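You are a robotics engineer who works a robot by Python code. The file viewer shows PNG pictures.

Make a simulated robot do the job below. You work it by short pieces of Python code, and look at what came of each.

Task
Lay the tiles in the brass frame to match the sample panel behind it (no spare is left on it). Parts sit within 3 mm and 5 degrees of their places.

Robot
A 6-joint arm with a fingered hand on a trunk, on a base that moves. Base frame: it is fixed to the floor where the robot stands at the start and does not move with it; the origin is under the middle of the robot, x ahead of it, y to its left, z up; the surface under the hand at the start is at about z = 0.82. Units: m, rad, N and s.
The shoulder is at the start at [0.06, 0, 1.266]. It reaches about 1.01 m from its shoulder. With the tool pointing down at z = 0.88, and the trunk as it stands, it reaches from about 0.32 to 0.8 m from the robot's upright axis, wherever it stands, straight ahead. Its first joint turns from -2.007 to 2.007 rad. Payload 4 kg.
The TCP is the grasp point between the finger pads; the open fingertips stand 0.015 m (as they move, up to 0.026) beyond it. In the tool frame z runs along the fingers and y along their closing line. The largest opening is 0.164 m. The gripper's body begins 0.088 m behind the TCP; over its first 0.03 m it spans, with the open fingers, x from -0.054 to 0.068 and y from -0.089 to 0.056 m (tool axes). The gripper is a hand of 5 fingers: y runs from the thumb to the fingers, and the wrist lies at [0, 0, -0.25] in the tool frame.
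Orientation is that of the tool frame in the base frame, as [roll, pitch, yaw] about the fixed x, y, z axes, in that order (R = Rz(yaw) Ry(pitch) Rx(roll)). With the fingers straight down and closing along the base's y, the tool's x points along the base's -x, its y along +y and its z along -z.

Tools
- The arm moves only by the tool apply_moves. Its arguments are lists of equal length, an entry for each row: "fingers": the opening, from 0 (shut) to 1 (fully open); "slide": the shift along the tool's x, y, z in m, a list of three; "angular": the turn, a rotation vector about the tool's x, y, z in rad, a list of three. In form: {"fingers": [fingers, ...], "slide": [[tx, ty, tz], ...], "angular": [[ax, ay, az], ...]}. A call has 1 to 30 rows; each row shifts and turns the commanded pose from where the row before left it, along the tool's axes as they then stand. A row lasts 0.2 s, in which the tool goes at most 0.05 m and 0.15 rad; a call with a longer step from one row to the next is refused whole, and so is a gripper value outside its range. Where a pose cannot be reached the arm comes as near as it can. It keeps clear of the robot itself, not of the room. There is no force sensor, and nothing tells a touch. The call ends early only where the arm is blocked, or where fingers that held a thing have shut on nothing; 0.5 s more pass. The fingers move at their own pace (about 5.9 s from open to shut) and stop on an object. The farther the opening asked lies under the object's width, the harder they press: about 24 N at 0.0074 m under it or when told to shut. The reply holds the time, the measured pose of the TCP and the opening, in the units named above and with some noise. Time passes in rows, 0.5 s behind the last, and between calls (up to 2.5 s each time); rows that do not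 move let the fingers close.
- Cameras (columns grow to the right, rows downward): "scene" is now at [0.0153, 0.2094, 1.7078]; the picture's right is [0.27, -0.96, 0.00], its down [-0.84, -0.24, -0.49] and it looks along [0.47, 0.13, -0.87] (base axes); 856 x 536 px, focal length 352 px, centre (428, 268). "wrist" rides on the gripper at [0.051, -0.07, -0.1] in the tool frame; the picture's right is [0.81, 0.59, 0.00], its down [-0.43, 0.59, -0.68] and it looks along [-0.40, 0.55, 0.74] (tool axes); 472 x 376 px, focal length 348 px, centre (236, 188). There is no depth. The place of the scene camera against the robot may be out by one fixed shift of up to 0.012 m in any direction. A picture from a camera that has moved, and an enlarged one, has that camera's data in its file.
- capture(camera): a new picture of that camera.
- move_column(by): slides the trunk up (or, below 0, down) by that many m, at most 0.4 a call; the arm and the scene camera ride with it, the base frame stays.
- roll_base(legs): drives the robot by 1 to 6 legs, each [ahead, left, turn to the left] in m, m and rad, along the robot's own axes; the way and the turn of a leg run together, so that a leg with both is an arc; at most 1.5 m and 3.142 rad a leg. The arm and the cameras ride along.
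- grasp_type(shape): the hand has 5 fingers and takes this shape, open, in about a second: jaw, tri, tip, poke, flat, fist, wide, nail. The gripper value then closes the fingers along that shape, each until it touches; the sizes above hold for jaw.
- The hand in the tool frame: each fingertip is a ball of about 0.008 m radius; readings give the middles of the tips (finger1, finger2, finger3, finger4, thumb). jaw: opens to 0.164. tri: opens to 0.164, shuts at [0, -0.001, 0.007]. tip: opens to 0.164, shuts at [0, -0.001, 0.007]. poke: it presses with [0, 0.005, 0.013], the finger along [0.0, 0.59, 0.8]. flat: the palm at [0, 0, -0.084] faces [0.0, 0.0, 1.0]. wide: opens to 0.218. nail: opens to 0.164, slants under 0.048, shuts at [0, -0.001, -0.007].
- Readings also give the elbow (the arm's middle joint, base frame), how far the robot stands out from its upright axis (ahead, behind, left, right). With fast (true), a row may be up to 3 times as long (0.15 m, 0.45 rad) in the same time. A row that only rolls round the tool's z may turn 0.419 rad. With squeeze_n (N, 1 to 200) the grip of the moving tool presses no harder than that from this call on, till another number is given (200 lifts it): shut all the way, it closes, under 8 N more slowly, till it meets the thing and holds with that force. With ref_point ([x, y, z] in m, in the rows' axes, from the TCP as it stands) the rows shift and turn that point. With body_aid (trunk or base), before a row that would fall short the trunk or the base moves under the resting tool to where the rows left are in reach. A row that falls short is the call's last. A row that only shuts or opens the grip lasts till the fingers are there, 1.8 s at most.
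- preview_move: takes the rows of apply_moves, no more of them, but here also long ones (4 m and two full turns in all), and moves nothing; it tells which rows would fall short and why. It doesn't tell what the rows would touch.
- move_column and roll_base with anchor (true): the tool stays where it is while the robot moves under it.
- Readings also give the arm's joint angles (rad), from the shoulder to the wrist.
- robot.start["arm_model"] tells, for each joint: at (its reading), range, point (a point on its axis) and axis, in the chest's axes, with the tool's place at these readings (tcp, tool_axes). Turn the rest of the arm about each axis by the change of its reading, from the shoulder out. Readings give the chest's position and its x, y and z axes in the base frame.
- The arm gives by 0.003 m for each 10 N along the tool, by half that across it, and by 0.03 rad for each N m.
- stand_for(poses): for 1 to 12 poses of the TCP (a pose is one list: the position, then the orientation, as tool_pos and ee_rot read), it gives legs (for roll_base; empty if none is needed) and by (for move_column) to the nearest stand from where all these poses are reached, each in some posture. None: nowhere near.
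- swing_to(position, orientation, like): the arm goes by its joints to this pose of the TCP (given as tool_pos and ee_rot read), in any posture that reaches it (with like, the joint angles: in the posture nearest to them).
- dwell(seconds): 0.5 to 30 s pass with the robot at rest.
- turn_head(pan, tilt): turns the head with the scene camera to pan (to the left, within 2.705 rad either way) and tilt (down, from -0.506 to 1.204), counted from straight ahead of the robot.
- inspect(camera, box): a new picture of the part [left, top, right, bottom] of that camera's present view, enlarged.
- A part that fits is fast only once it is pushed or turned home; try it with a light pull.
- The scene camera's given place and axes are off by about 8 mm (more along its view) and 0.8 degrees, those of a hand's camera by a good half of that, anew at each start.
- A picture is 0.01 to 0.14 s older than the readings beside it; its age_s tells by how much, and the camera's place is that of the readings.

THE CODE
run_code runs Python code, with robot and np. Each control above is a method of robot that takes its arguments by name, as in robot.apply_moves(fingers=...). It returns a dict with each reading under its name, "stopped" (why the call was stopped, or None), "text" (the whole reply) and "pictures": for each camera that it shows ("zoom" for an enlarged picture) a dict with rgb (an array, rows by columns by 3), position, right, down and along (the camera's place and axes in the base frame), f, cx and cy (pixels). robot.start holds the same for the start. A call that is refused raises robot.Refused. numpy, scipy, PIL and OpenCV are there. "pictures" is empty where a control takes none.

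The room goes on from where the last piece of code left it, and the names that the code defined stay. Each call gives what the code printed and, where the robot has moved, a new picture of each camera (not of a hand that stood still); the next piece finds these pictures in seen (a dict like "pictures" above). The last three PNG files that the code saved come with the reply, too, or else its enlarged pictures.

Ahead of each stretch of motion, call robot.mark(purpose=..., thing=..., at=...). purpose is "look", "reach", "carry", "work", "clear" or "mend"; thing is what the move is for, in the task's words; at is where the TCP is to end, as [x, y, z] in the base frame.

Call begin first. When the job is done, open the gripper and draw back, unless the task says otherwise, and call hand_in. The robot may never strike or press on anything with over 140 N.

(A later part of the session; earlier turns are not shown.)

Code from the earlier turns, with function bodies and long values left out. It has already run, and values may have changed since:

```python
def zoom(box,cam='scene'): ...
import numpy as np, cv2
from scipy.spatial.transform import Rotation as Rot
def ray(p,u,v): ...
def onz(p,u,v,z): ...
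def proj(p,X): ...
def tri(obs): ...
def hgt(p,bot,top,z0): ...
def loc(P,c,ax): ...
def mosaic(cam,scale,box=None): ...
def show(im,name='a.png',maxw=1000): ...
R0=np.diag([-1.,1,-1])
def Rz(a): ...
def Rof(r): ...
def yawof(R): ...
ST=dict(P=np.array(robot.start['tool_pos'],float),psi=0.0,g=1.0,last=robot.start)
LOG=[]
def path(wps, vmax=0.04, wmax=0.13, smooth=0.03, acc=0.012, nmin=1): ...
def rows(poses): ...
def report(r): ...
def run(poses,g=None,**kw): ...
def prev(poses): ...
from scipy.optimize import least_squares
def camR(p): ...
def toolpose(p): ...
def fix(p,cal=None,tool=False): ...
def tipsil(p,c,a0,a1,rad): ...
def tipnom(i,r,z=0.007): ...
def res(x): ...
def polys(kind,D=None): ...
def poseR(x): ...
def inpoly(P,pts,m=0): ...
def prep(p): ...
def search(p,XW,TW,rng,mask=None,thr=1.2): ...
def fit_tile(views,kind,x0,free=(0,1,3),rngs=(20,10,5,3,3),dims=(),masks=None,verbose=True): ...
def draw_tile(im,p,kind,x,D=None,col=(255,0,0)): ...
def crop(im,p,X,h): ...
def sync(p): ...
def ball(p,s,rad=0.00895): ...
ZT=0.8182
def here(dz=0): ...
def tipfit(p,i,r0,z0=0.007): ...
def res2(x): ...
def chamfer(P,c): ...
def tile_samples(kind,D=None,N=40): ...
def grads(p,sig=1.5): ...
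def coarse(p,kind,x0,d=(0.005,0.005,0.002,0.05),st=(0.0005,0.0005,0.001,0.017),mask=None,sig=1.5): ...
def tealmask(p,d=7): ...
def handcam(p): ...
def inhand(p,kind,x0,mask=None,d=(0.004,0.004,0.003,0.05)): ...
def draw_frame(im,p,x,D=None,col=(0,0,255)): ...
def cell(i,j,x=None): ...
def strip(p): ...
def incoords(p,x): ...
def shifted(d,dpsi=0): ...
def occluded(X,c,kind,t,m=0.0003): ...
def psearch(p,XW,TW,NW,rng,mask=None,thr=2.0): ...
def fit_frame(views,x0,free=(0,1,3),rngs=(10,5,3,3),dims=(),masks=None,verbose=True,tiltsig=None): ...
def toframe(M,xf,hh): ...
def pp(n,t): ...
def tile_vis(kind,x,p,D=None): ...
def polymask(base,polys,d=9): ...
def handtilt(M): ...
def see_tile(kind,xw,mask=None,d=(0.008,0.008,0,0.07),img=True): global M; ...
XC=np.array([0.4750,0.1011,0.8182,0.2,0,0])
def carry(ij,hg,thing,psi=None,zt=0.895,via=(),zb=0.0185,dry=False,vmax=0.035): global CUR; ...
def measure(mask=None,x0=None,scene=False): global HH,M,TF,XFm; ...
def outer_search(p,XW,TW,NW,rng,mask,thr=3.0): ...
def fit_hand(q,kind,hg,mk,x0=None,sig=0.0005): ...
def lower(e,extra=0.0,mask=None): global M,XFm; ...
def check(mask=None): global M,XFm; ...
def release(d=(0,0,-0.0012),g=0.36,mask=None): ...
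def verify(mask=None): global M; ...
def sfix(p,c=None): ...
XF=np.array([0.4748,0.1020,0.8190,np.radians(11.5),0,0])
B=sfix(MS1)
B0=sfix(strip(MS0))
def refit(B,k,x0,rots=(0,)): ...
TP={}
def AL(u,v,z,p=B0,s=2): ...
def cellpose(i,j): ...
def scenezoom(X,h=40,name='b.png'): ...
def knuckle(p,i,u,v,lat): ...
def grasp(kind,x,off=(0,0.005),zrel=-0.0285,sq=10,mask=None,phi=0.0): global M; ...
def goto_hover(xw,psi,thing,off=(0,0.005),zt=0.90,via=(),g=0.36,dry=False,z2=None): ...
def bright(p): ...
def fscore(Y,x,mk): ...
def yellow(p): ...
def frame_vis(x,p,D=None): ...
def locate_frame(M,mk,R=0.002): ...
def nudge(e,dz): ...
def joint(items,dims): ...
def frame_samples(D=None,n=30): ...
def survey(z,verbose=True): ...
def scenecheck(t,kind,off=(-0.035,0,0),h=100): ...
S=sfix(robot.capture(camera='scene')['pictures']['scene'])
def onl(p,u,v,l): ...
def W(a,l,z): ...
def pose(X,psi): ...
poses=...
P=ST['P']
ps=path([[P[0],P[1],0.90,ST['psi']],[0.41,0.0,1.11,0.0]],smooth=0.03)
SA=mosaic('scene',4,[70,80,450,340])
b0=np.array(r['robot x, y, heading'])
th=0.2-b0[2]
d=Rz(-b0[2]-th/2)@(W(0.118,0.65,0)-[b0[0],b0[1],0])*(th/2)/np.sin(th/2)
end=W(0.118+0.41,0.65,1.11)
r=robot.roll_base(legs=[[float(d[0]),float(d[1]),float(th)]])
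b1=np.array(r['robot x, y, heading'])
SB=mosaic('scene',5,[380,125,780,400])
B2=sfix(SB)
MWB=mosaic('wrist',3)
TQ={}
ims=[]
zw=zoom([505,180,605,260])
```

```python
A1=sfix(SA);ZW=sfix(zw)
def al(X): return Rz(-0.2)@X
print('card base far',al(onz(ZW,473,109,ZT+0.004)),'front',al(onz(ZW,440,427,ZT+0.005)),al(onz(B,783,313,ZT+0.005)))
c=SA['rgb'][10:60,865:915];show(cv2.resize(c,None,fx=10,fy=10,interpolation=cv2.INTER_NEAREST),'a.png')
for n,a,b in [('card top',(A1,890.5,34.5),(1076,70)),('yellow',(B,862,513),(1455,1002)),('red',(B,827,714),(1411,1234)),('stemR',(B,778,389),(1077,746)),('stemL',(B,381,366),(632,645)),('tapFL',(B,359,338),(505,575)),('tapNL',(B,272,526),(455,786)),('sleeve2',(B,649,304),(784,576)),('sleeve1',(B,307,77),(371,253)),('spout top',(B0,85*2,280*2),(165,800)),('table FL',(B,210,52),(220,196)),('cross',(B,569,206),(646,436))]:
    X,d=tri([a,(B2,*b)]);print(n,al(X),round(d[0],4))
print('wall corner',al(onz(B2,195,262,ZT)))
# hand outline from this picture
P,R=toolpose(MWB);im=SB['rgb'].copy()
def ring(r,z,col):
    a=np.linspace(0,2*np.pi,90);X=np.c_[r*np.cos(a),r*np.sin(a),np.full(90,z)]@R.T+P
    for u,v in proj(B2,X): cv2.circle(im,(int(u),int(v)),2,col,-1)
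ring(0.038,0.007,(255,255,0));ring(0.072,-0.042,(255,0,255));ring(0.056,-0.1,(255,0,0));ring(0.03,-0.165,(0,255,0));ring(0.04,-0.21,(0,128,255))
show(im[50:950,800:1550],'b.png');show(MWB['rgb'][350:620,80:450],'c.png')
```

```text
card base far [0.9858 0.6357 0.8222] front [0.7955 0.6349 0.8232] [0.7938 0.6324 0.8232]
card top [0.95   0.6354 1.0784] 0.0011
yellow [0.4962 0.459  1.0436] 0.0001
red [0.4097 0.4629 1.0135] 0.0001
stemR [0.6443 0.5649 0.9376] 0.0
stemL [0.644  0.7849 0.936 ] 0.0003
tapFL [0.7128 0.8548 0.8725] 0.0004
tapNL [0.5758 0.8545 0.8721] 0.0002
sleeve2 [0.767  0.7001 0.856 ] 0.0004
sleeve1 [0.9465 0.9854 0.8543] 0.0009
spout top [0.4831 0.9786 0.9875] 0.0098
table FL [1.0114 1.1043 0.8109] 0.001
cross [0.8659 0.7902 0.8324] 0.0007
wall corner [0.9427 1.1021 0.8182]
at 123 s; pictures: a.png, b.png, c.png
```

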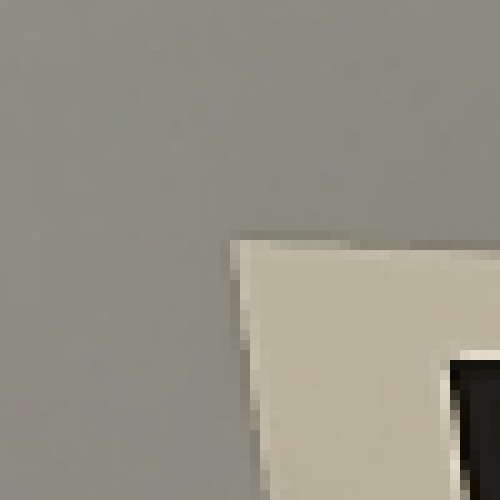

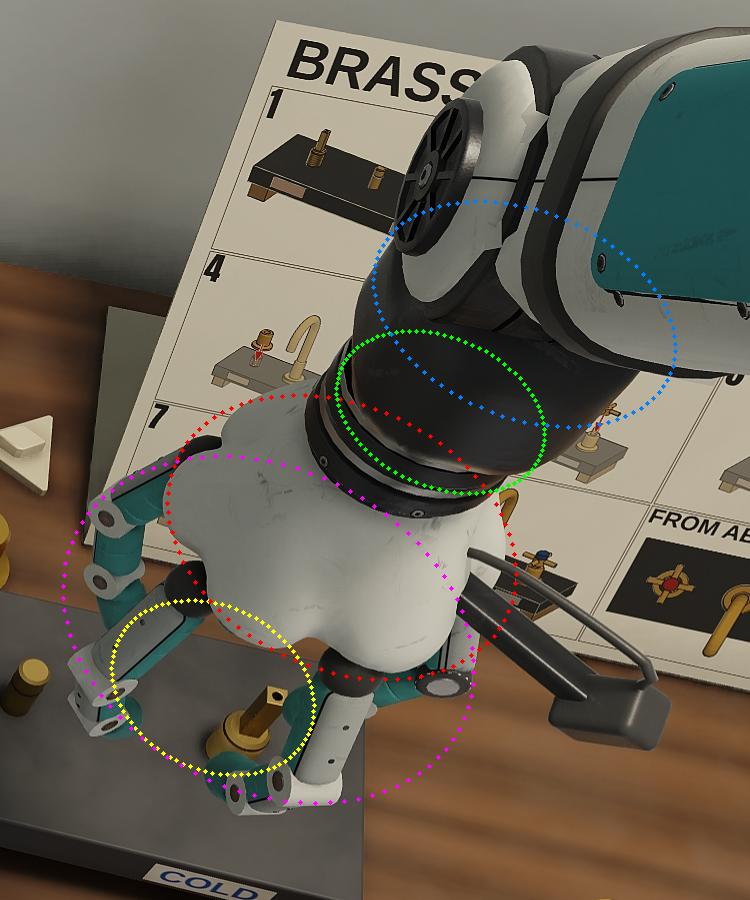

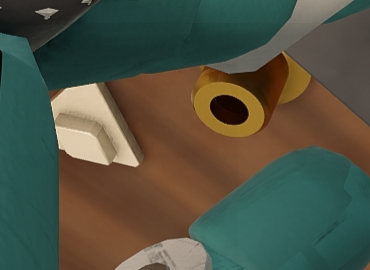

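```python
ST['tilt']=np.zeros(2)
def Rq(q): return Rot.from_rotvec([q[4],q[5],0]).as_matrix()@Rz(q[3])@R0
def full(w): w=list(w);return np.array(w+list(ST['tilt']) if len(w)==4 else w,float)
def here(dz=0): return list(ST['P']+[0,0,dz])+[ST['psi']]+list(ST['tilt'])
def path(wps,vmax=0.04,wmax=0.13,smooth=0.03,acc=0.012,nmin=1):
    Q=np.array([here()]+[full(w) for w in wps],float)
    def ln(Q): return np.maximum(np.linalg.norm(np.diff(Q[:,:3],axis=0),axis=1),np.linalg.norm(np.diff(Q[:,3:],axis=0),axis=1)*vmax/wmax)
    L=ln(Q);pts=[Q[0]]
    for i in range(1,len(Q)-1):
        d1=min(smooth,L[i-1]*0.5);d2=min(smooth,L[i]*0.5)
        A=Q[i]+(Q[i-1]-Q[i])*d1/max(L[i-1],1e-9);B=Q[i]+(Q[i+1]-Q[i])*d2/max(L[i],1e-9)
        for t in np.linspace(0,1,12): pts.append((1-t)**2*A+2*t*(1-t)*Q[i]+t*t*B)
    pts.append(Q[-1]);pts=np.array(pts);s=np.r_[0,np.cumsum(ln(pts))];n=nmin
    while True:
        k=np.arange(n);v=np.minimum(vmax,acc*np.minimum(k+0.6,n-k-0.4))
        if v.sum()>=s[-1]: break
        n+=1
    ss=np.cumsum(v)/v.sum()*s[-1]
    return np.stack([np.interp(ss,s,pts[:,j]) for j in range(6)],1)
def rows(poses):
    a=np.array(here());sl=[];an=[]
    for q in poses:
        q=full(q);R=Rq(a);sl.append([float(x) for x in R.T@(q[:3]-a[:3])]);an.append([float(x) for x in Rot.from_matrix(R.T@Rq(q)).as_rotvec()]);a=q
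    return sl,an
def run(poses,g=None,**kw):
    poses=np.array([full(p) for p in poses])
    if g is None: g=ST['g']
    g=np.full(len(poses),g,float) if np.isscalar(g) else np.array(g,float)
    for i in range(0,len(poses),30):
        sl,an=rows(poses[i:i+30]);r=robot.apply_moves(fingers=[float(x) for x in g[i:i+30]],slide=sl,angular=an,**kw);q=poses[i:i+30][-1]
        ST.update(P=q[:3].copy(),psi=q[3],tilt=q[4:].copy(),g=g[i:i+30][-1],last=r);LOG.append((ST['P'].copy(),ST['psi'],r))
        if r['stopped']: print(r['text']);break
    report(r);return r
def prev(poses):
    poses=np.array([full(p) for p in poses])
    if len(poses)>30: poses=poses[np.unique(np.linspace(0,len(poses)-1,30).astype(int))]
    sl,an=rows(poses);return robot.preview_move(fingers=[float(ST['g'])]*len(sl),slide=sl,angular=an)['text']
ST['P']=np.array([0.3893,0.7455,1.110]);ST['psi']=0.1945
def spheres(rt,held=None):
    S=[];rd=np.interp(rt,[.012,.038],[.030,.052]);rm=np.interp(rt,[.012,.038],[.046,.063])
    for i in range(5):
        ch=[tipnom(i,rt,.009),tipnom(i,rd,-.009),tipnom(i,rm,-.04),tipnom(i,.042,-.088)]
        for a,b in zip(ch[:-1],ch[1:]): S+=[[*(a+(b-a)*t),.0115,0] for t in np.linspace(0,1,6)]
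        S+=[[*tipnom(i,.039,z),.017,1] for z in(-.098,-.108,-.118)]
    S+=[[.044*np.cos(a),.044*np.sin(a),z,.012,2] for a in np.linspace(0,6.28,36) for z in(-.092,-.105,-.12)]
    S+=[[0,0,z,.042,3] for z in np.linspace(-.16,-.23,6)]+[[0,0,-.25,.06,3]]
    S+=[[.059,-.081,-.112,.027,4],[.04,-.055,-.12,.018,4]]
    if held: S+=[[held*np.cos(a),held*np.sin(a),.029,.005,5] for a in np.linspace(0,6.28,24)]+[[0,0,.029,.005,5]]
    return np.array(S)
def dbox(X,lo,hi): return np.linalg.norm(np.maximum(np.maximum(np.array(lo)-X,X-np.array(hi)),0),axis=1)
def dcard(X):
    e=np.array([.155,0,.257])/.3001;n=np.array([e[2],0,-e[0]]);Y=X-[.795,0,.821];return dbox(np.c_[Y@e,Y[:,1],Y@n],[0,.2,0],[.3,.635,.004])
OBS=dict(card=dcard,tap=lambda X:dbox(X,[.575,.493,.8],[.714,.856,.873]),stemR=lambda X:dbox(X,[.63,.55,.8],[.658,.58,.938]),stemL=lambda X:dbox(X,[.63,.77,.8],[.658,.8,.938]),pin=lambda X:dbox(X,[.635,.665,.8],[.653,.685,.91]),
 yellow=lambda X:dbox(X,[.475,.42,.8],[.518,.495,1.044]),red=lambda X:dbox(X,[.393,.445,.8],[.427,.48,1.014]),block=lambda X:dbox(X,[.357,.425,.8],[.55,.496,.886]),
 sleeve2=lambda X:dbox(X,[.745,.678,.8],[.789,.722,.857]),sleeve1=lambda X:dbox(X,[.924,.963,.8],[.969,1.008,.857]),cross=lambda X:dbox(X,[.835,.76,.8],[.897,.82,.835]),
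 spout=lambda X:dbox(X,[.36,.95,.8],[.52,1.0,1.03]),wallL=lambda X:1.10-X[:,1],wallB=lambda X:1.015-X[:,0],sample=lambda X:dbox(X,[.79,-.12,.8],[1,.125,1.1]),frame=lambda X:dbox(X,[.36,-.115,.8],[.61,.125,.833]))
def clear(poses,rt,held=None,skip=(),lim=0.03):
    S=spheres(rt,held);S=S[~np.isin(S[:,4],skip)];out={};poses=np.array([full(p) for p in poses])
    if len(poses)>1: poses=np.vstack([poses,(poses[1:]+poses[:-1])/2])
    for q in poses:
        X=(S[:,:3]@Rq(q).T+q[:3])@Rz(-0.2).T
        for k,f in OBS.items():
            d=f(X)-S[:,3];i=np.argmin(d)
            if d[i]<out.get(k,(lim*1000,))[0]/1000: out[k]=(round(float(d[i])*1000,1),int(S[i,4]))
    return out
PHI=np.radians(216);OFF=0.0023*np.array([np.cos(np.radians(-54)),np.sin(np.radians(-54))])
def w1pose(xw,deg,dl=0,dz=0):
    tl=(Rz(0.2)@[-np.radians(deg),0,0])[:2];psi=xw[3]-PHI;q=np.r_[0,0,0,psi,tl]
    q[:3]=np.array([xw[0],xw[1],xw[2]+0.014+dz])+Rz(0.2)@[0,dl,0]-Rq(q)@R0@[OFF[0],OFF[1],-0.0145];return q
for deg in (0,5,6,7,8): print(deg,[ (clear([w1pose(TQ['w1'],deg,0.001,dz)],0.021,lim=0.02),clear([w1pose(TQ['w1'],deg,0.001,dz)],0.021,skip=(2,),lim=0.02)) for dz in (0,0.012,0.03)])
hv=w1pose(TQ['w1'],7,0.016,0.055);v=hv.copy();v[:3]=W(0.835,0.712,0.965)
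ps=path([v,hv],smooth=0.06);print(len(ps),prev(ps).split('fingertips')[0],clear(ps,0.025),hv)
```

```text
0 [({'card': (-7.7, 2)}, {'card': (-6.3, 1)}), ({'card': (-5.4, 2)}, {'card': (-5.3, 1)}), ({'card': (-7.4, 0)}, {'card': (-7.4, 0)})]
5 [({'card': (1.8, 2)}, {'card': (3.6, 1)}), ({'card': (1.8, 0)}, {'card': (1.8, 0)}), ({'card': (-2.2, 0)}, {'card': (-2.2, 0)})]
6 [({'card': (3.7, 2)}, {'card': (5.6, 1)}), ({'card': (3.0, 0)}, {'card': (3.0, 0)}), ({'card': (-1.0, 0)}, {'card': (-1.0, 0)})]
7 [({'card': (5.7, 2)}, {'card': (7.4, 0)}), ({'card': (4.3, 0)}, {'card': (4.3, 0)}), ({'card': (-0.2, 0)}, {'card': (-0.2, 0)})]
8 [({'card': (7.6, 2)}, {'card': (8.5, 0)}), ({'card': (5.5, 0)}, {'card': (5.5, 0)}), ({'card': (0.6, 0)}, {'card': (0.6, 0)})]
22 every row is in reach
 {'card': (6.6, 0)} [ 0.7019  0.8556  0.9016 -1.9636 -0.1197 -0.0243]
at 123 s; pictures: scene, wrist
```

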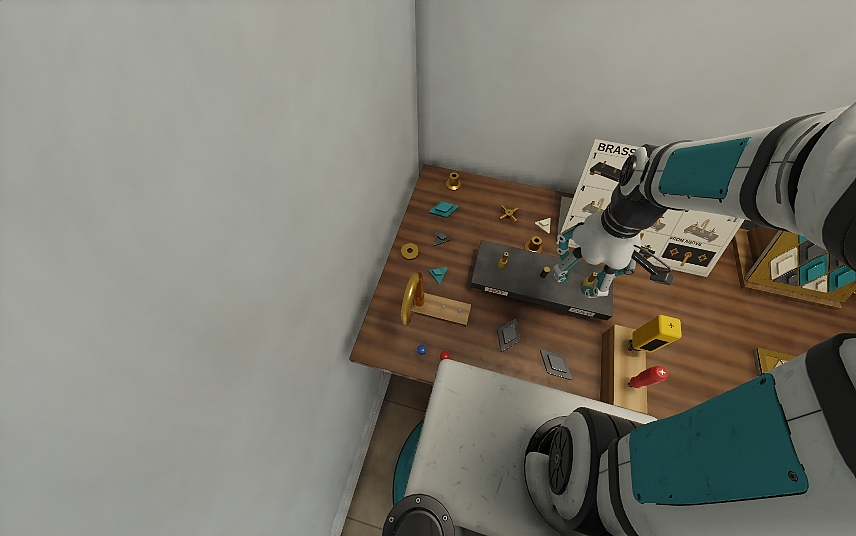

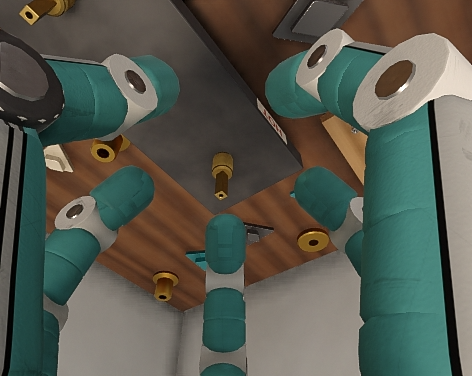

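```python
hv=w1pose(TQ['w1'],6.5,0.022,0.06);v=hv.copy();v[:3]=W(0.838,0.716,0.965)
ps=path([v,hv],smooth=0.06);print(clear(ps,0.022))
robot.mark(purpose='reach',thing='white triangle tile',at=[float(a) for a in w1pose(TQ['w1'],6.5)[:3]])
r=run(ps,0.16)
M=MH=mosaic('wrist',3);A=fix(M);mk=tealmask(M,9);print(toolpose(M))
c=coarse(A,'T',TQ['w1'],d=(0.008,0.008,0,0.05),mask=mk);x3=fit_tile([A],'T',c,rngs=(6,4,3),masks=[mk]);x4=fit_tile([A],'T',x3,free=(0,1,2,3),rngs=(6,4,3),masks=[mk]);print(al(x4[:3]))
im=draw_tile(bright(M),A,'T',x4)
for t in np.linspace(0,0.6,30):
    for X in (W(.795+.155*t,.635,.821+.257*t),W(.795+.3*t,.635,.822)):
        u,v_=proj(A,X);cv2.circle(im,(int(u),int(v_)),3,(0,0,255),-1)
show(im,'a.png',1416)
```

```text
{'card': (13.9, 0)}
t 127.6 stop None pos [0.7024 0.8602 0.9098] cmd [0.7008 0.8613 0.9066] psi -1.9736 cmd -1.9636 zax [ 0.0205 -0.1108 -0.9936] open 0.0266
 q [-0.115, 1.154, 0.0, 1.07, -0.138, 0.935, 0.794] chest [-0.0105, 0.6703, 1.265]
(array([0.7039, 0.8614, 0.9091]), array([[ 0.3929,  0.9193,  0.022 ],
       [ 0.9149, -0.3883, -0.1103],
       [-0.0929,  0.0635, -0.9937]]))
 fit T [0.7036 0.8373 0.8182] ang [103.53   0.     0.  ] n 180 inl 159 med 0.18 {}
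 fit T [0.7034 0.8377 0.8191] ang [103.52   0.     0.  ] n 179 inl 167 med 0.20 {}
[0.8558 0.6813 0.8191]
at 128 s; pictures: scene, wrist, a.png
```

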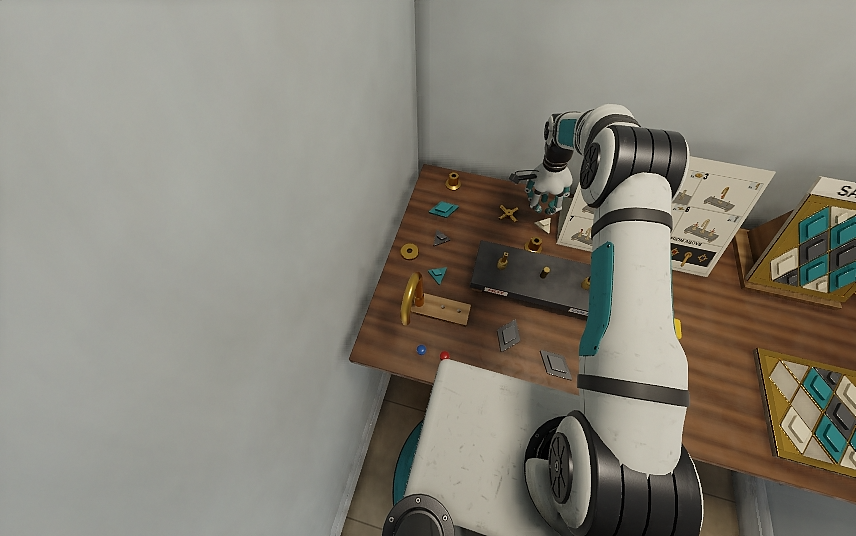

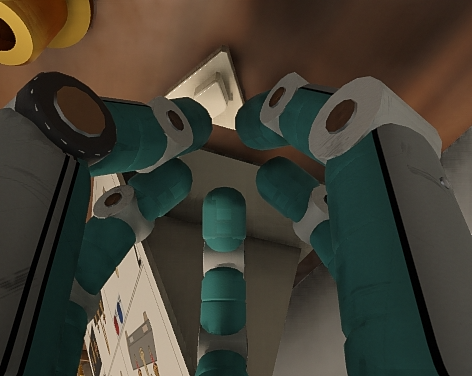

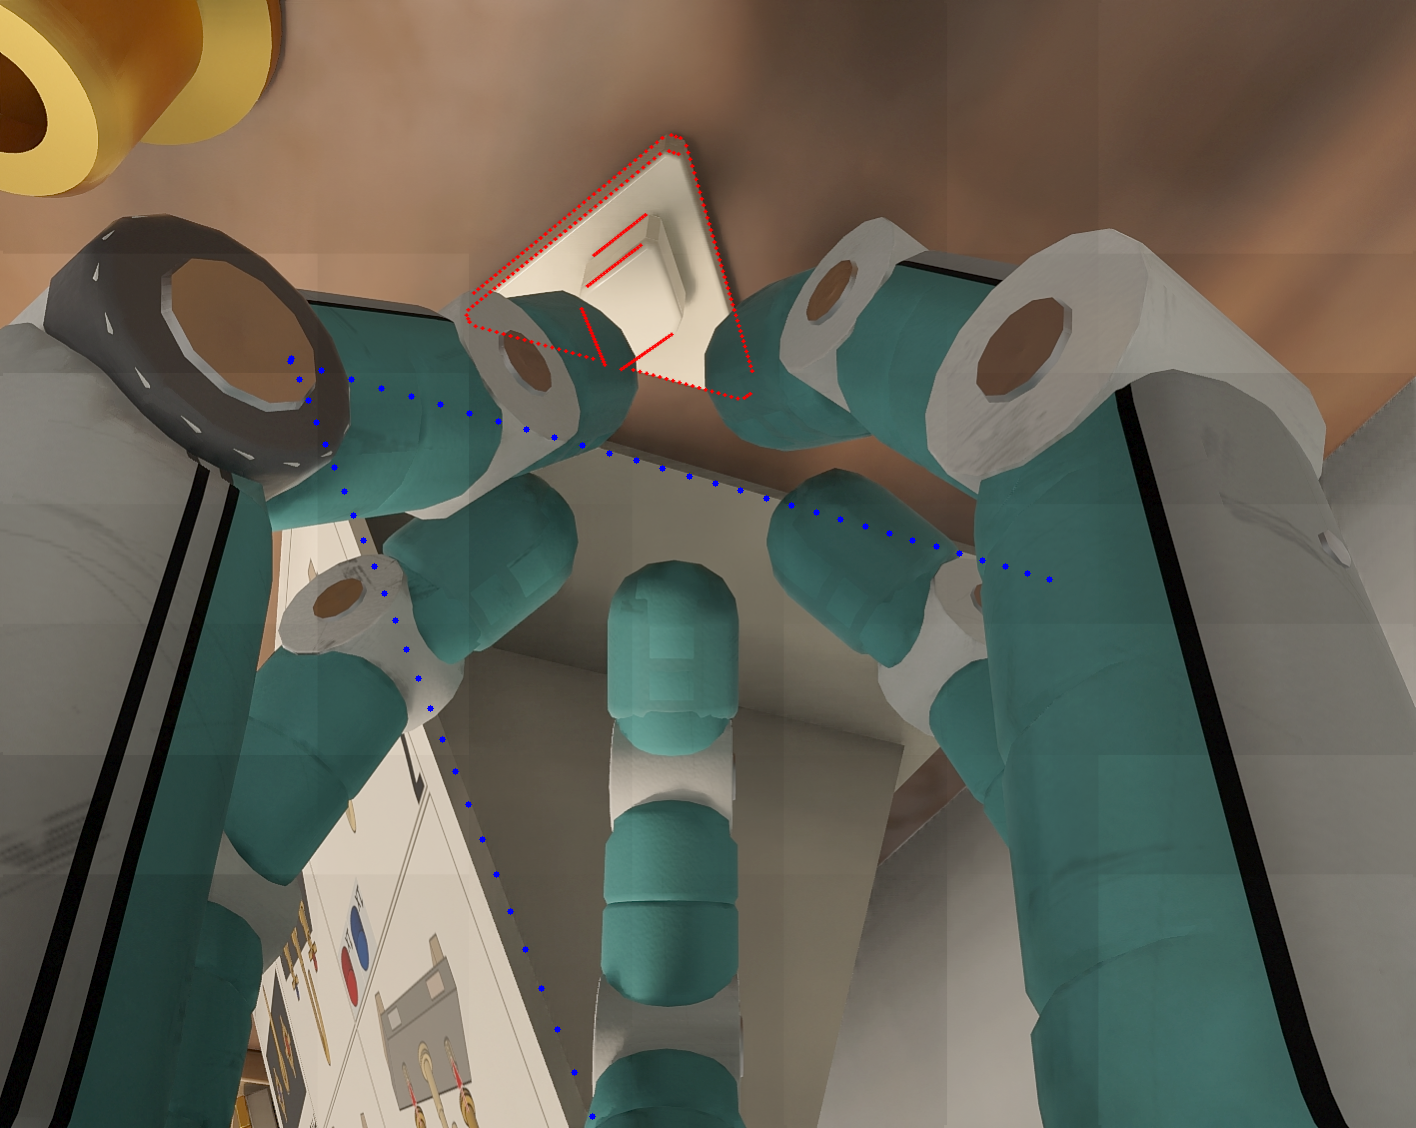

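```python
Pm,Rm=toolpose(M);DP=ST['P']-Pm;DPSI=ST['psi']-yawof(Rm);print(DP,DPSI);xw1=x4.copy()
def cmd(q): q=q.copy();q[:3]+=DP;q[3]+=DPSI;return q
ps=path([cmd(w1pose(xw1,6.5,0.016,0.024)),cmd(w1pose(xw1,6.5,0.001,0.012))],vmax=0.015,acc=0.005,smooth=0.015)
tr=ps.copy();tr[:,:3]-=DP;print(len(ps),clear(tr,0.0213),prev(ps).split('fingertips')[0])
r=run(ps)
M=mosaic('wrist',3);A=fix(M);mk=tealmask(M,9);print(toolpose(M))
c=coarse(A,'T',xw1,d=(0.005,0.005,0,0.03),mask=mk);x3=fit_tile([A],'T',c,rngs=(6,4,3),masks=[mk]);x4=fit_tile([A],'T',x3,free=(0,1,2,3),rngs=(6,4,3),masks=[mk]);print(al(x4[:3]))
show(draw_tile(bright(M),A,'T',x4),'a.png',1000);z=scenezoom(ST['P']+[0,0,0.04],45)
```

```text
[-0.0031 -0.0001 -0.0025] 0.009824284567213182
7 {'card': (3.8, 0), 'sleeve2': (26.7, 0)} every row is in reach

t 129.4 stop None pos [0.7046 0.8412 0.8591] cmd [0.702  0.8408 0.8571] psi -1.9636 cmd -1.9533 zax [ 0.0195 -0.1129 -0.9934] open 0.0266
 q [-0.087, 1.241, 0.0, 1.04, -0.147, 0.874, 0.768] chest [-0.0104, 0.6702, 1.265]
(array([0.7046, 0.8403, 0.8583]), array([[ 0.3849,  0.9228,  0.0188],
       [ 0.9178, -0.3805, -0.1136],
       [-0.0977,  0.061 , -0.9934]]))
 fit T [0.7025 0.8374 0.8191] ang [103.57   0.     0.  ] n 142 inl 100 med 0.69 {}
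 fit T [0.7028 0.8368 0.818 ] ang [103.63   0.     0.  ] n 137 inl 117 med 0.25 {}
[0.8551 0.6805 0.818 ]
at 129 s; pictures: scene, wrist, a.png, b.png
```

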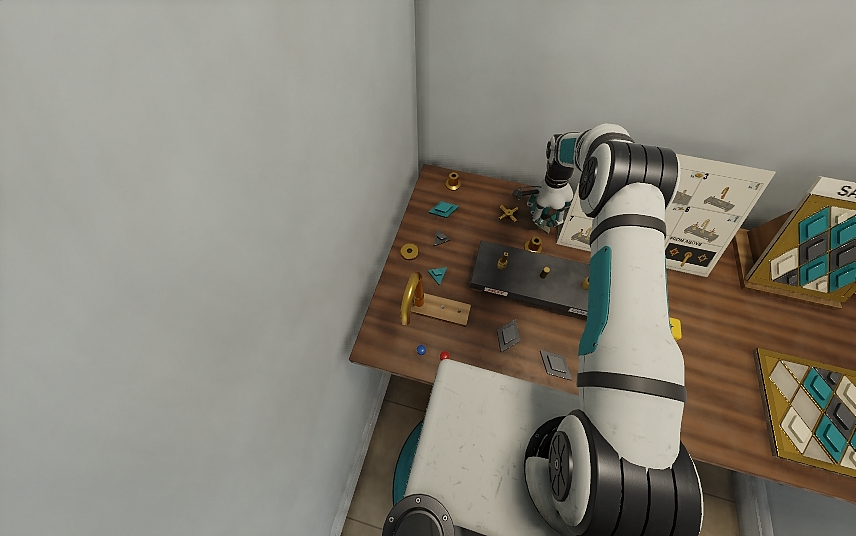

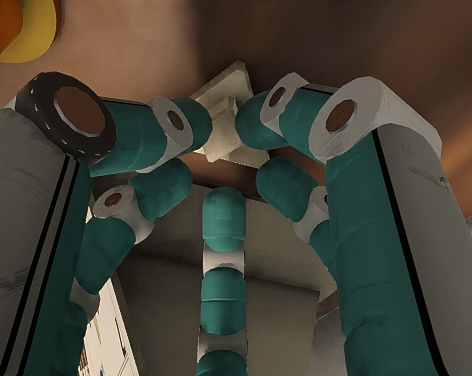

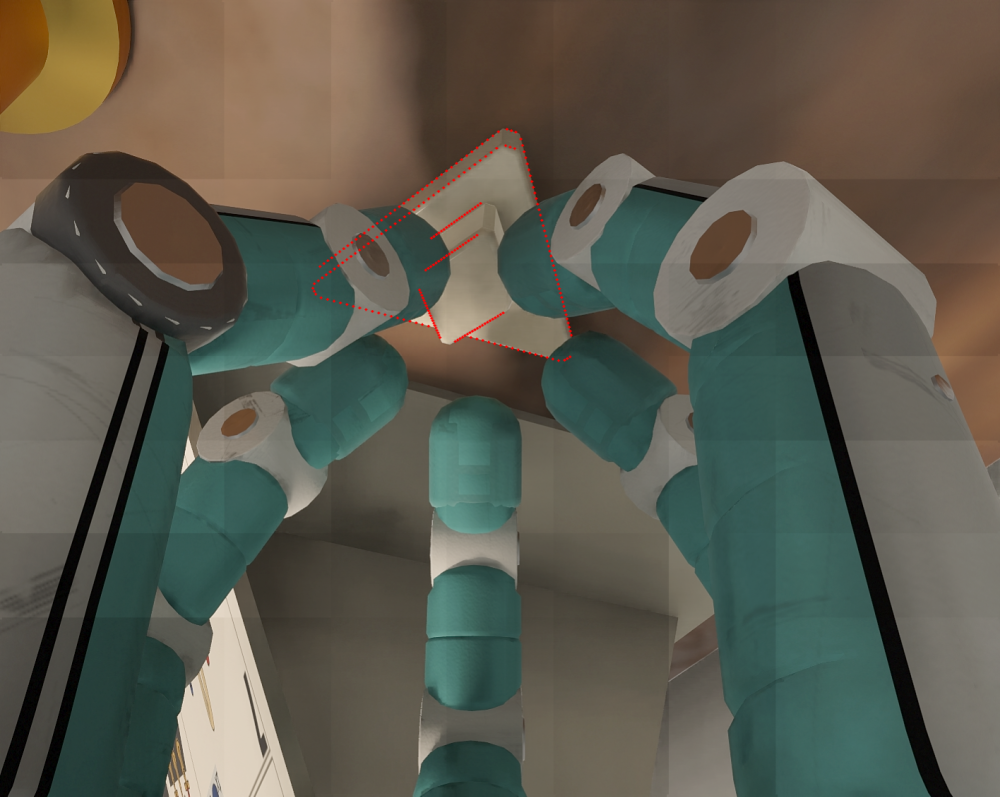

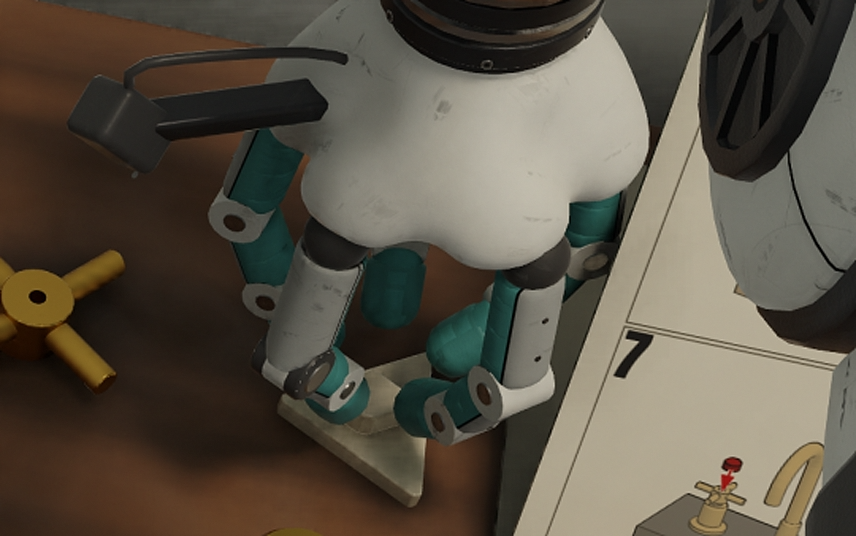

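```python
Pm,Rm=toolpose(M);DP=ST['P']-Pm;DPSI=ST['psi']-yawof(Rm);xw1=x4.copy()
t=cmd(w1pose(xw1,6.5,0.0,0.0003));a=np.array(here());print(t-a)
ps=[np.r_[t[:2],a[2]+(t[2]-a[2])*s,t[3:]] for s in (0.25,0.65,1,1)]
r=run(ps,[0.16]*3+[0.0],squeeze_n=10);print(r['fingertips'])
M=MG=mosaic('wrist',3,[0,0,472,300]);A=fix(M);mk=tealmask(M,9)
c=coarse(A,'T',xw1,d=(0.005,0.005,0,0.06),mask=mk);x3=fit_tile([A],'T',c,rngs=(5,4,3),masks=[mk])
def tohand(M,x):
    P,R=toolpose(M);Rt=R0@R.T@poseR(x);return np.r_[R0@R.T@(x[:3]-P),np.arctan2(Rt[1,0]-Rt[0,1],Rt[0,0]+Rt[1,1])%(2*np.pi),-Rt[1,2],Rt[0,2]]
hg=tohand(M,x3);pp('hg',hg)
im=bright(M);show(cv2.resize(np.hstack([draw_tile(im.copy(),A,'T',x3)[160:580,520:820],im[160:580,520:820]]),None,fx=2,fy=2,interpolation=cv2.INTER_CUBIC),'a.png',1200);z=scenezoom(ST['P'],35)
```

```text
[ 0.0002 -0.0014 -0.0116  0.0036  0.      0.    ]
t 131.7 stop None pos [0.7037 0.8401 0.8503] cmd [0.7022 0.8394 0.8455] psi -1.9586 cmd -1.9496 zax [ 0.0227 -0.1117 -0.9935] open 0.0135
 q [-0.086, 1.262, 0.0, 1.028, -0.15, 0.864, 0.763] chest [-0.0107, 0.67, 1.265]
[[0.014, -0.0039, 0.0059], [0.0059, 0.0077, 0.0053], [-0.0073, 0.0109, 0.0062], [-0.0119, -0.0044, 0.0061], [0.0, -0.0117, 0.0041]]
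 fit T [0.7034 0.8364 0.818 ] ang [104.65   0.     0.  ] n 89 inl 82 med 0.14 {}
hg mm [  0.19  -2.13 -31.5 ] deg [216.71  -3.77   5.62]
at 132 s; pictures: scene, wrist, a.png, b.png
```

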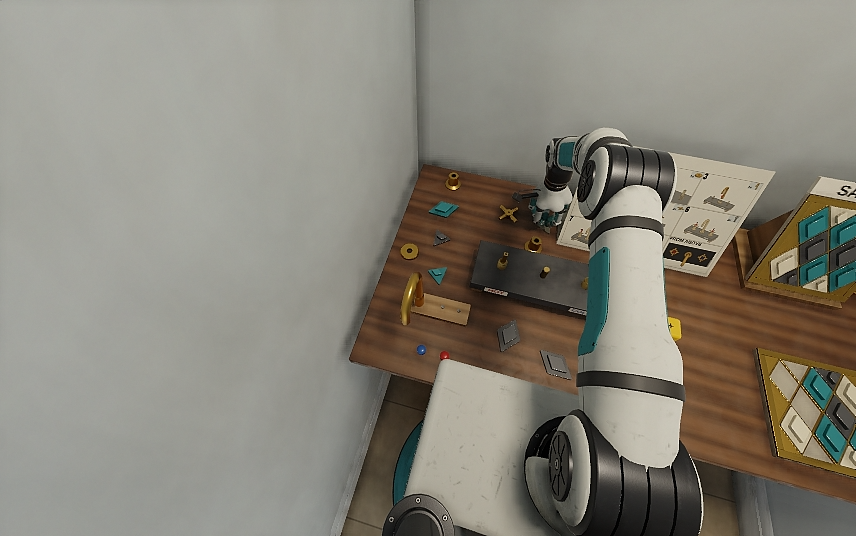

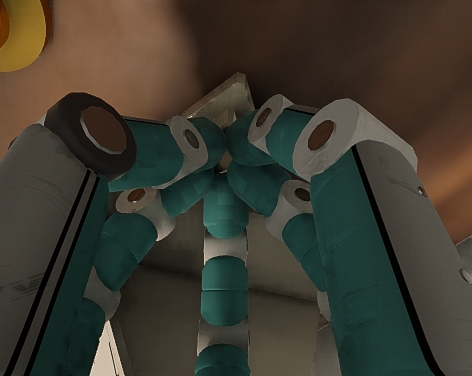

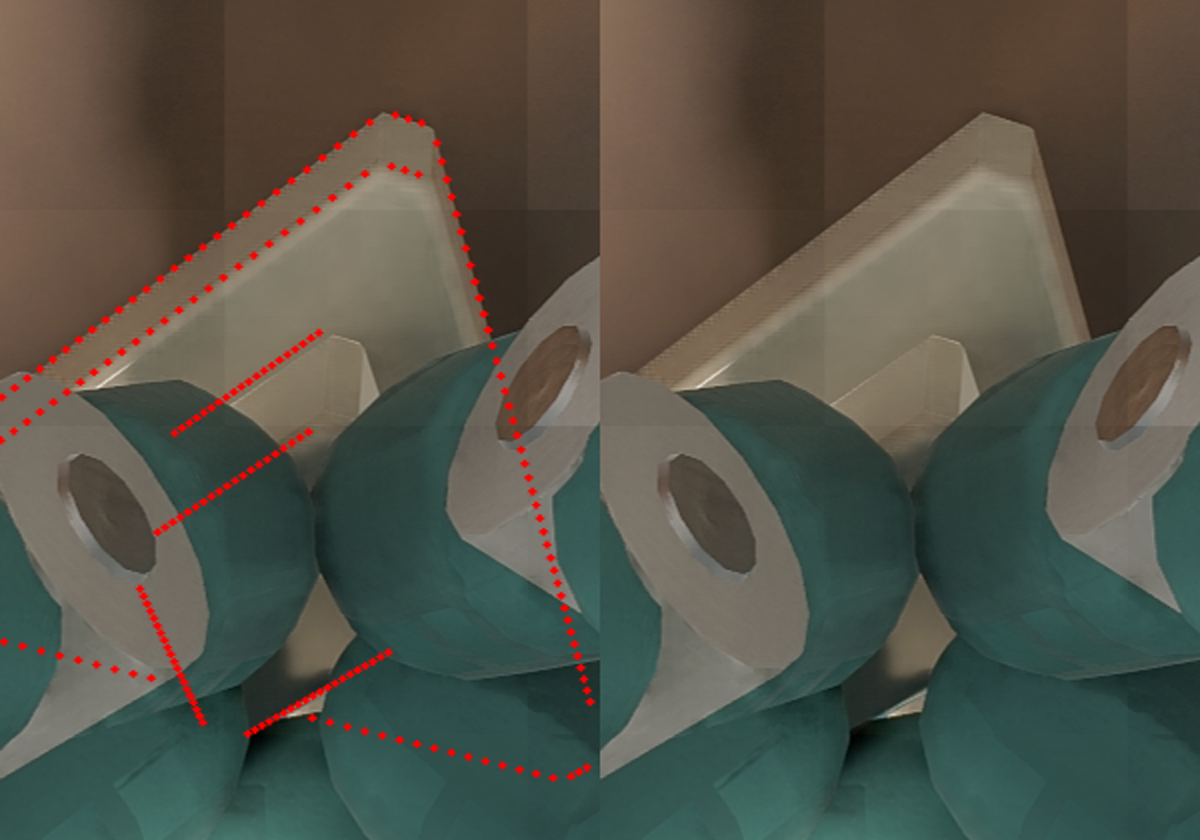

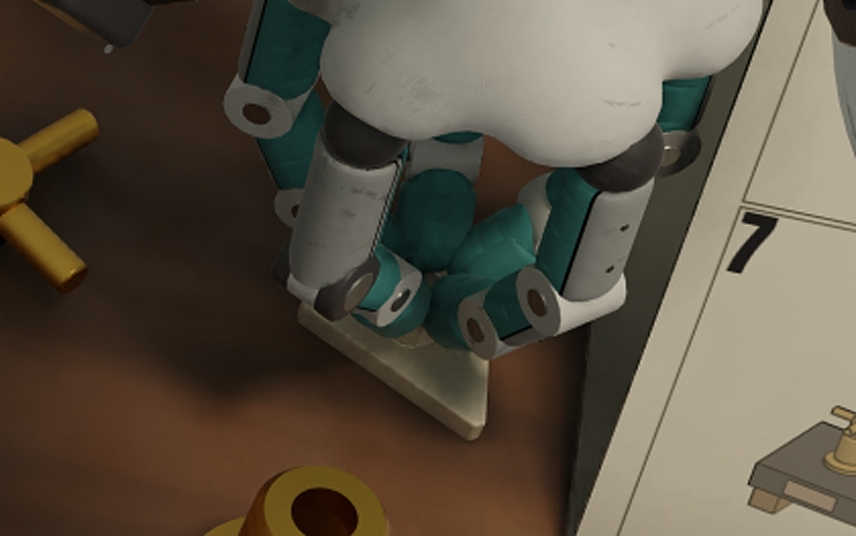

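```python
def shifted(d,dpsi=0):
    p=np.array(here());p[:3]+=Rz(0.2)@d;p[3]+=dpsi;return p
tgt=XC[:3]+Rz(0.2)@cellpose(2,1)[:3]
robot.mark(purpose='carry',thing='white triangle tile',at=[float(tgt[0]),float(tgt[1]),0.86])
r=run([shifted(d) for d in ([0,0,0.003],[0,0.001,0.008],[0,0.006,0.014],[-0.001,0.013,0.021],[-0.002,0.017,0.026])],0.0);print(r['fingertips'])
M=ML=mosaic('wrist',3,[0,0,472,300]);q=handcam(M);mk=tealmask(M,9)
z=scenezoom(ST['P']-[0,0,0.01],35)
im=bright(M);show(cv2.resize(np.hstack([draw_tile(im.copy(),q,'T',hg)[160:580,520:820],im[160:580,520:820]]),None,fx=2,fy=2,interpolation=cv2.INTER_CUBIC),'a.png',1200)
```

```text
t 133.2 stop None pos [0.6982 0.8561 0.8729] cmd [0.6968 0.8557 0.8715] psi -1.9545 cmd -1.9496 zax [ 0.022  -0.1144 -0.9932] open 0.0126
 q [-0.112, 1.206, 0.0, 1.068, -0.147, 0.883, 0.784] chest [-0.0105, 0.6703, 1.265]
[[0.0126, -0.004, 0.0063], [0.0052, 0.0068, 0.0051], [-0.006, 0.0097, 0.0067], [-0.0115, -0.004, 0.0064], [-0.0003, -0.0137, 0.0054]]
at 133 s; pictures: scene, wrist, b.png, a.png
```

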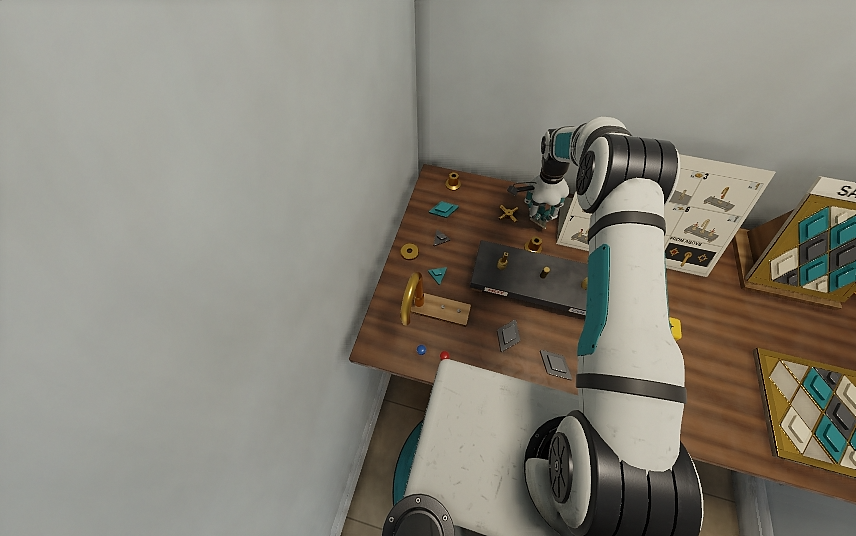

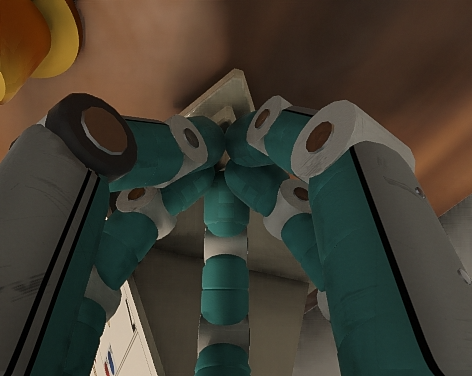

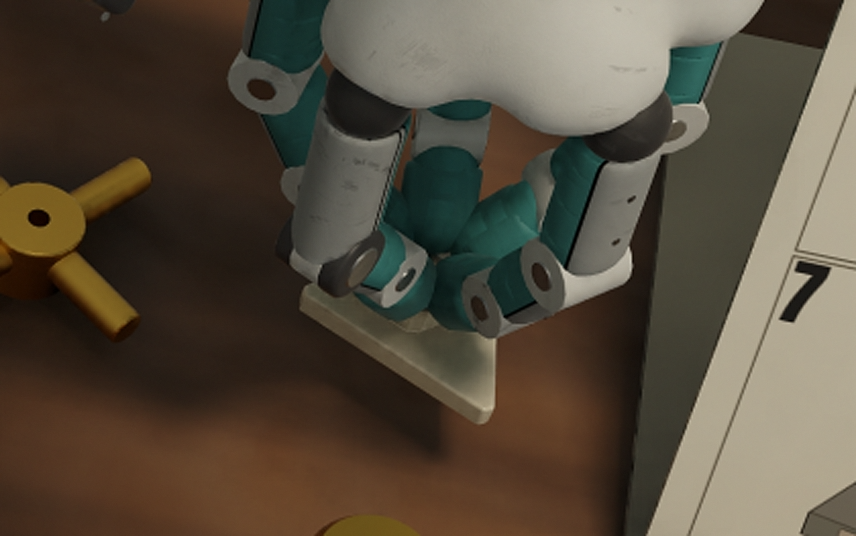

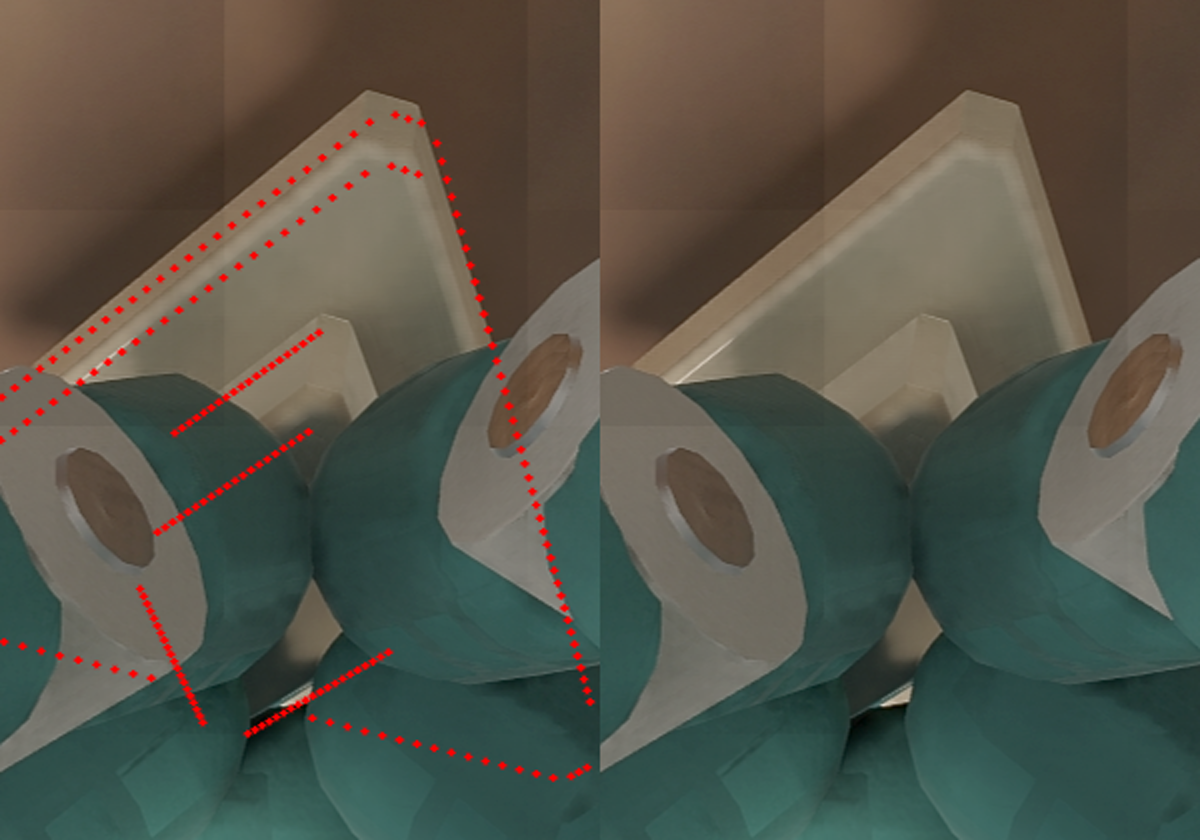

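```python
qG,qL=handcam(MG),handcam(ML);mG,mL=tealmask(MG,9),tealmask(ML,9)
X,T,Nn,lab=tile_samples('T');w=tile_vis('T',hg,qG);w[np.isin(lab,(20,23))]=0.5
RG=poseR(hg);eG,nG,okG=search(qG,X@RG.T+hg[:3],T@RG.T,5,mG,thr=2);bias=((eG-proj(qG,X@RG.T+hg[:3]))*nG).sum(1);okG&=w>0
for l in np.unique(lab[okG]):
    k=okG&(lab==l);m=np.median(bias[k]);okG[k&(np.abs(bias-m)>1.0)]=False;print(l,k.sum(),round(m,1),end=' | ')
Z=sfix(z);PL,RL=toolpose(ML);PG,RGt=toolpose(MG);PG=PL-(Rz(0.2)@[-0.002,0.017,0.0228])
kn=R0@np.array([tipnom(3,.030,-.0075),tipnom(4,.030,-.0075)]).mean(0);pts=np.array([[.0259,0.0015,.003],[-.0195,.0285,.003]])
def rel(P,h): return proj(Z,(pts@poseR(h).T+h[:3])@(RL@R0).T+P)-proj(Z,RL@R0@kn+P)
obs=np.array([[-3,10.5],[3,7]])
for use in (0,1):
    x=coarse(qL,'T',hg+[0,0,-0.001,0,0,0],d=(0.002,0.002,0,0.06),st=(0.00025,0.00025,1,0.008),mask=mL)
    for rng in (6,5,4):
        R=poseR(x);ee,n,ok=search(qL,X@R.T+x[:3],T@R.T,rng,mL,thr=2);ok&=okG
        def f(y): return np.r_[(((proj(qL,X[ok]@poseR(y).T+y[:3])-ee[ok])*n[ok]).sum(1)+bias[ok])*w[ok],use*np.tile((rel(PL,y)-rel(PG,hg)-obs).ravel(),6)/2,(y[4:]-hg[4:])/0.06,(y[2]-hg[2])/0.003]
        so=least_squares(f,x,loss='cauchy',x_scale=0.001);x=so.x
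    print();pp('lifted',x);print(ok.sum(),np.median(np.abs(so.fun[:ok.sum()])),(rel(PL,x)-rel(PG,hg)).round(1).tolist())
hl=x;pp('grasp',hg)
tips=np.array(r['fingertips'])@R0;print('tips in tile frame',((tips-hl[:3])@poseR(hl)*1000).round(1).tolist())
print('earlier triangle',((np.array([[0.0125,-0.0063,0.0058],[0.0069,0.0093,0.0048],[-0.008,0.0095,0.0056],[-0.0127,-0.0067,0.0052],[-0.0002,-0.0076,0.0032]])@R0-[.0017,.0018,-.0312])@poseR([0,0,0,0,-.03,-.015])*1000).round(1).tolist())
```

```text
0 28 -0.1 | 2 19 -0.0 | 5 3 0.5 | 10 22 0.2 | 11 1 4.6 | 15 3 2.4 | 20 13 4.2 | 23 7 1.9 | 30 4 -4.6 | 32 3 0.4 | 
lifted mm [ -0.26  -2.89 -31.45] deg [218.64  -1.49   5.65]
83 0.07221142508026672 [[-4.9, 8.4], [2.0, 4.2]]

lifted mm [ -0.01  -2.54 -32.47] deg [218.65  -1.47   5.8 ]
83 0.11333819774105687 [[-3.7, 10.6], [3.0, 6.7]]
grasp mm [  0.19  -2.13 -31.5 ] deg [216.71  -3.77   5.62]
tips in tile frame [[13.2, -7.8, 24.7], [0.8, -11.7, 26.9], [-9.8, -6.9, 26.6], [-5.6, 7.2, 27.1], [9.3, 7.8, 26.7]]
earlier triangle [[-13.8, -8.9, 25.4], [-8.2, 6.7, 26.7], [6.7, 6.9, 25.7], [11.4, -9.3, 25.6], [-1.1, -10.2, 27.7]]
at 133 s; pictures: none, as the robot has not moved
```

```python
def handpose(tpos,tyaw,h,psi_near):
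    Rh=Rz(tyaw)@poseR(h).T;n=Rh[:,2];ax=np.cross([0,0,1],n);tl=ax/max(np.linalg.norm(ax),1e-9)*np.arccos(min(n[2],1));Rr=Rot.from_rotvec(tl).as_matrix().T@Rh
    psi=np.arctan2(Rr[1,0],Rr[0,0]);psi+=2*np.pi*round((psi_near-psi)/2/np.pi);return np.r_[tpos-Rh@h[:3],psi,tl[:2]]
zf=zoom([745,335,856,480]);xs_=fit_frame([yellow(sfix(zf))],XF,rngs=(25,16,10,6,4))
hg=np.r_[-0.00005,-0.0026,-0.0323,np.radians([218.65,-1.5,5.7])]
CUR=dict(ij=(2,1),kind='T',hg=hg,thing='white triangle tile');c=cellpose(2,1)
t=handpose(XC[:3]+Rz(0.2)@[c[0],c[1],0.022],0.2+np.pi+0.005,hg,-0.4);print(t)
a=np.array(here())
def mix(a,b,s,X): q=a+(b-a)*s;q[:3]=X;return q
ps=path([mix(a,t,0,W(0.83,0.712,0.95)),mix(a,t,0.15,W(0.70,0.69,1.005)),mix(a,t,0.55,W(0.675,0.40,1.0)),mix(a,t,1,np.r_[t[:2],0.91]),t],vmax=0.035,acc=0.008,smooth=0.08)
print(len(ps),clear(ps,0.013,held=0.035,lim=0.05));txt=prev(ps);print(txt.split('fingertips')[0])
```

```text
frame [0.475 0.099 0.819] ang [11.66  0.    0.  ] n 511 inl 507 med 0.25 {}
[ 0.5518  0.1558  0.8724 -0.4696 -0.0217 -0.1006]
30 {'card': (16.5, 0), 'sleeve2': (19.2, 5), 'cross': (23.9, 5), 'stemR': (27.6, 5), 'yellow': (41.7, 4), 'frame': (2.0, 5)}
every row is in reach
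at 133 s; pictures: scene, wrist, 960_zoom.png
```

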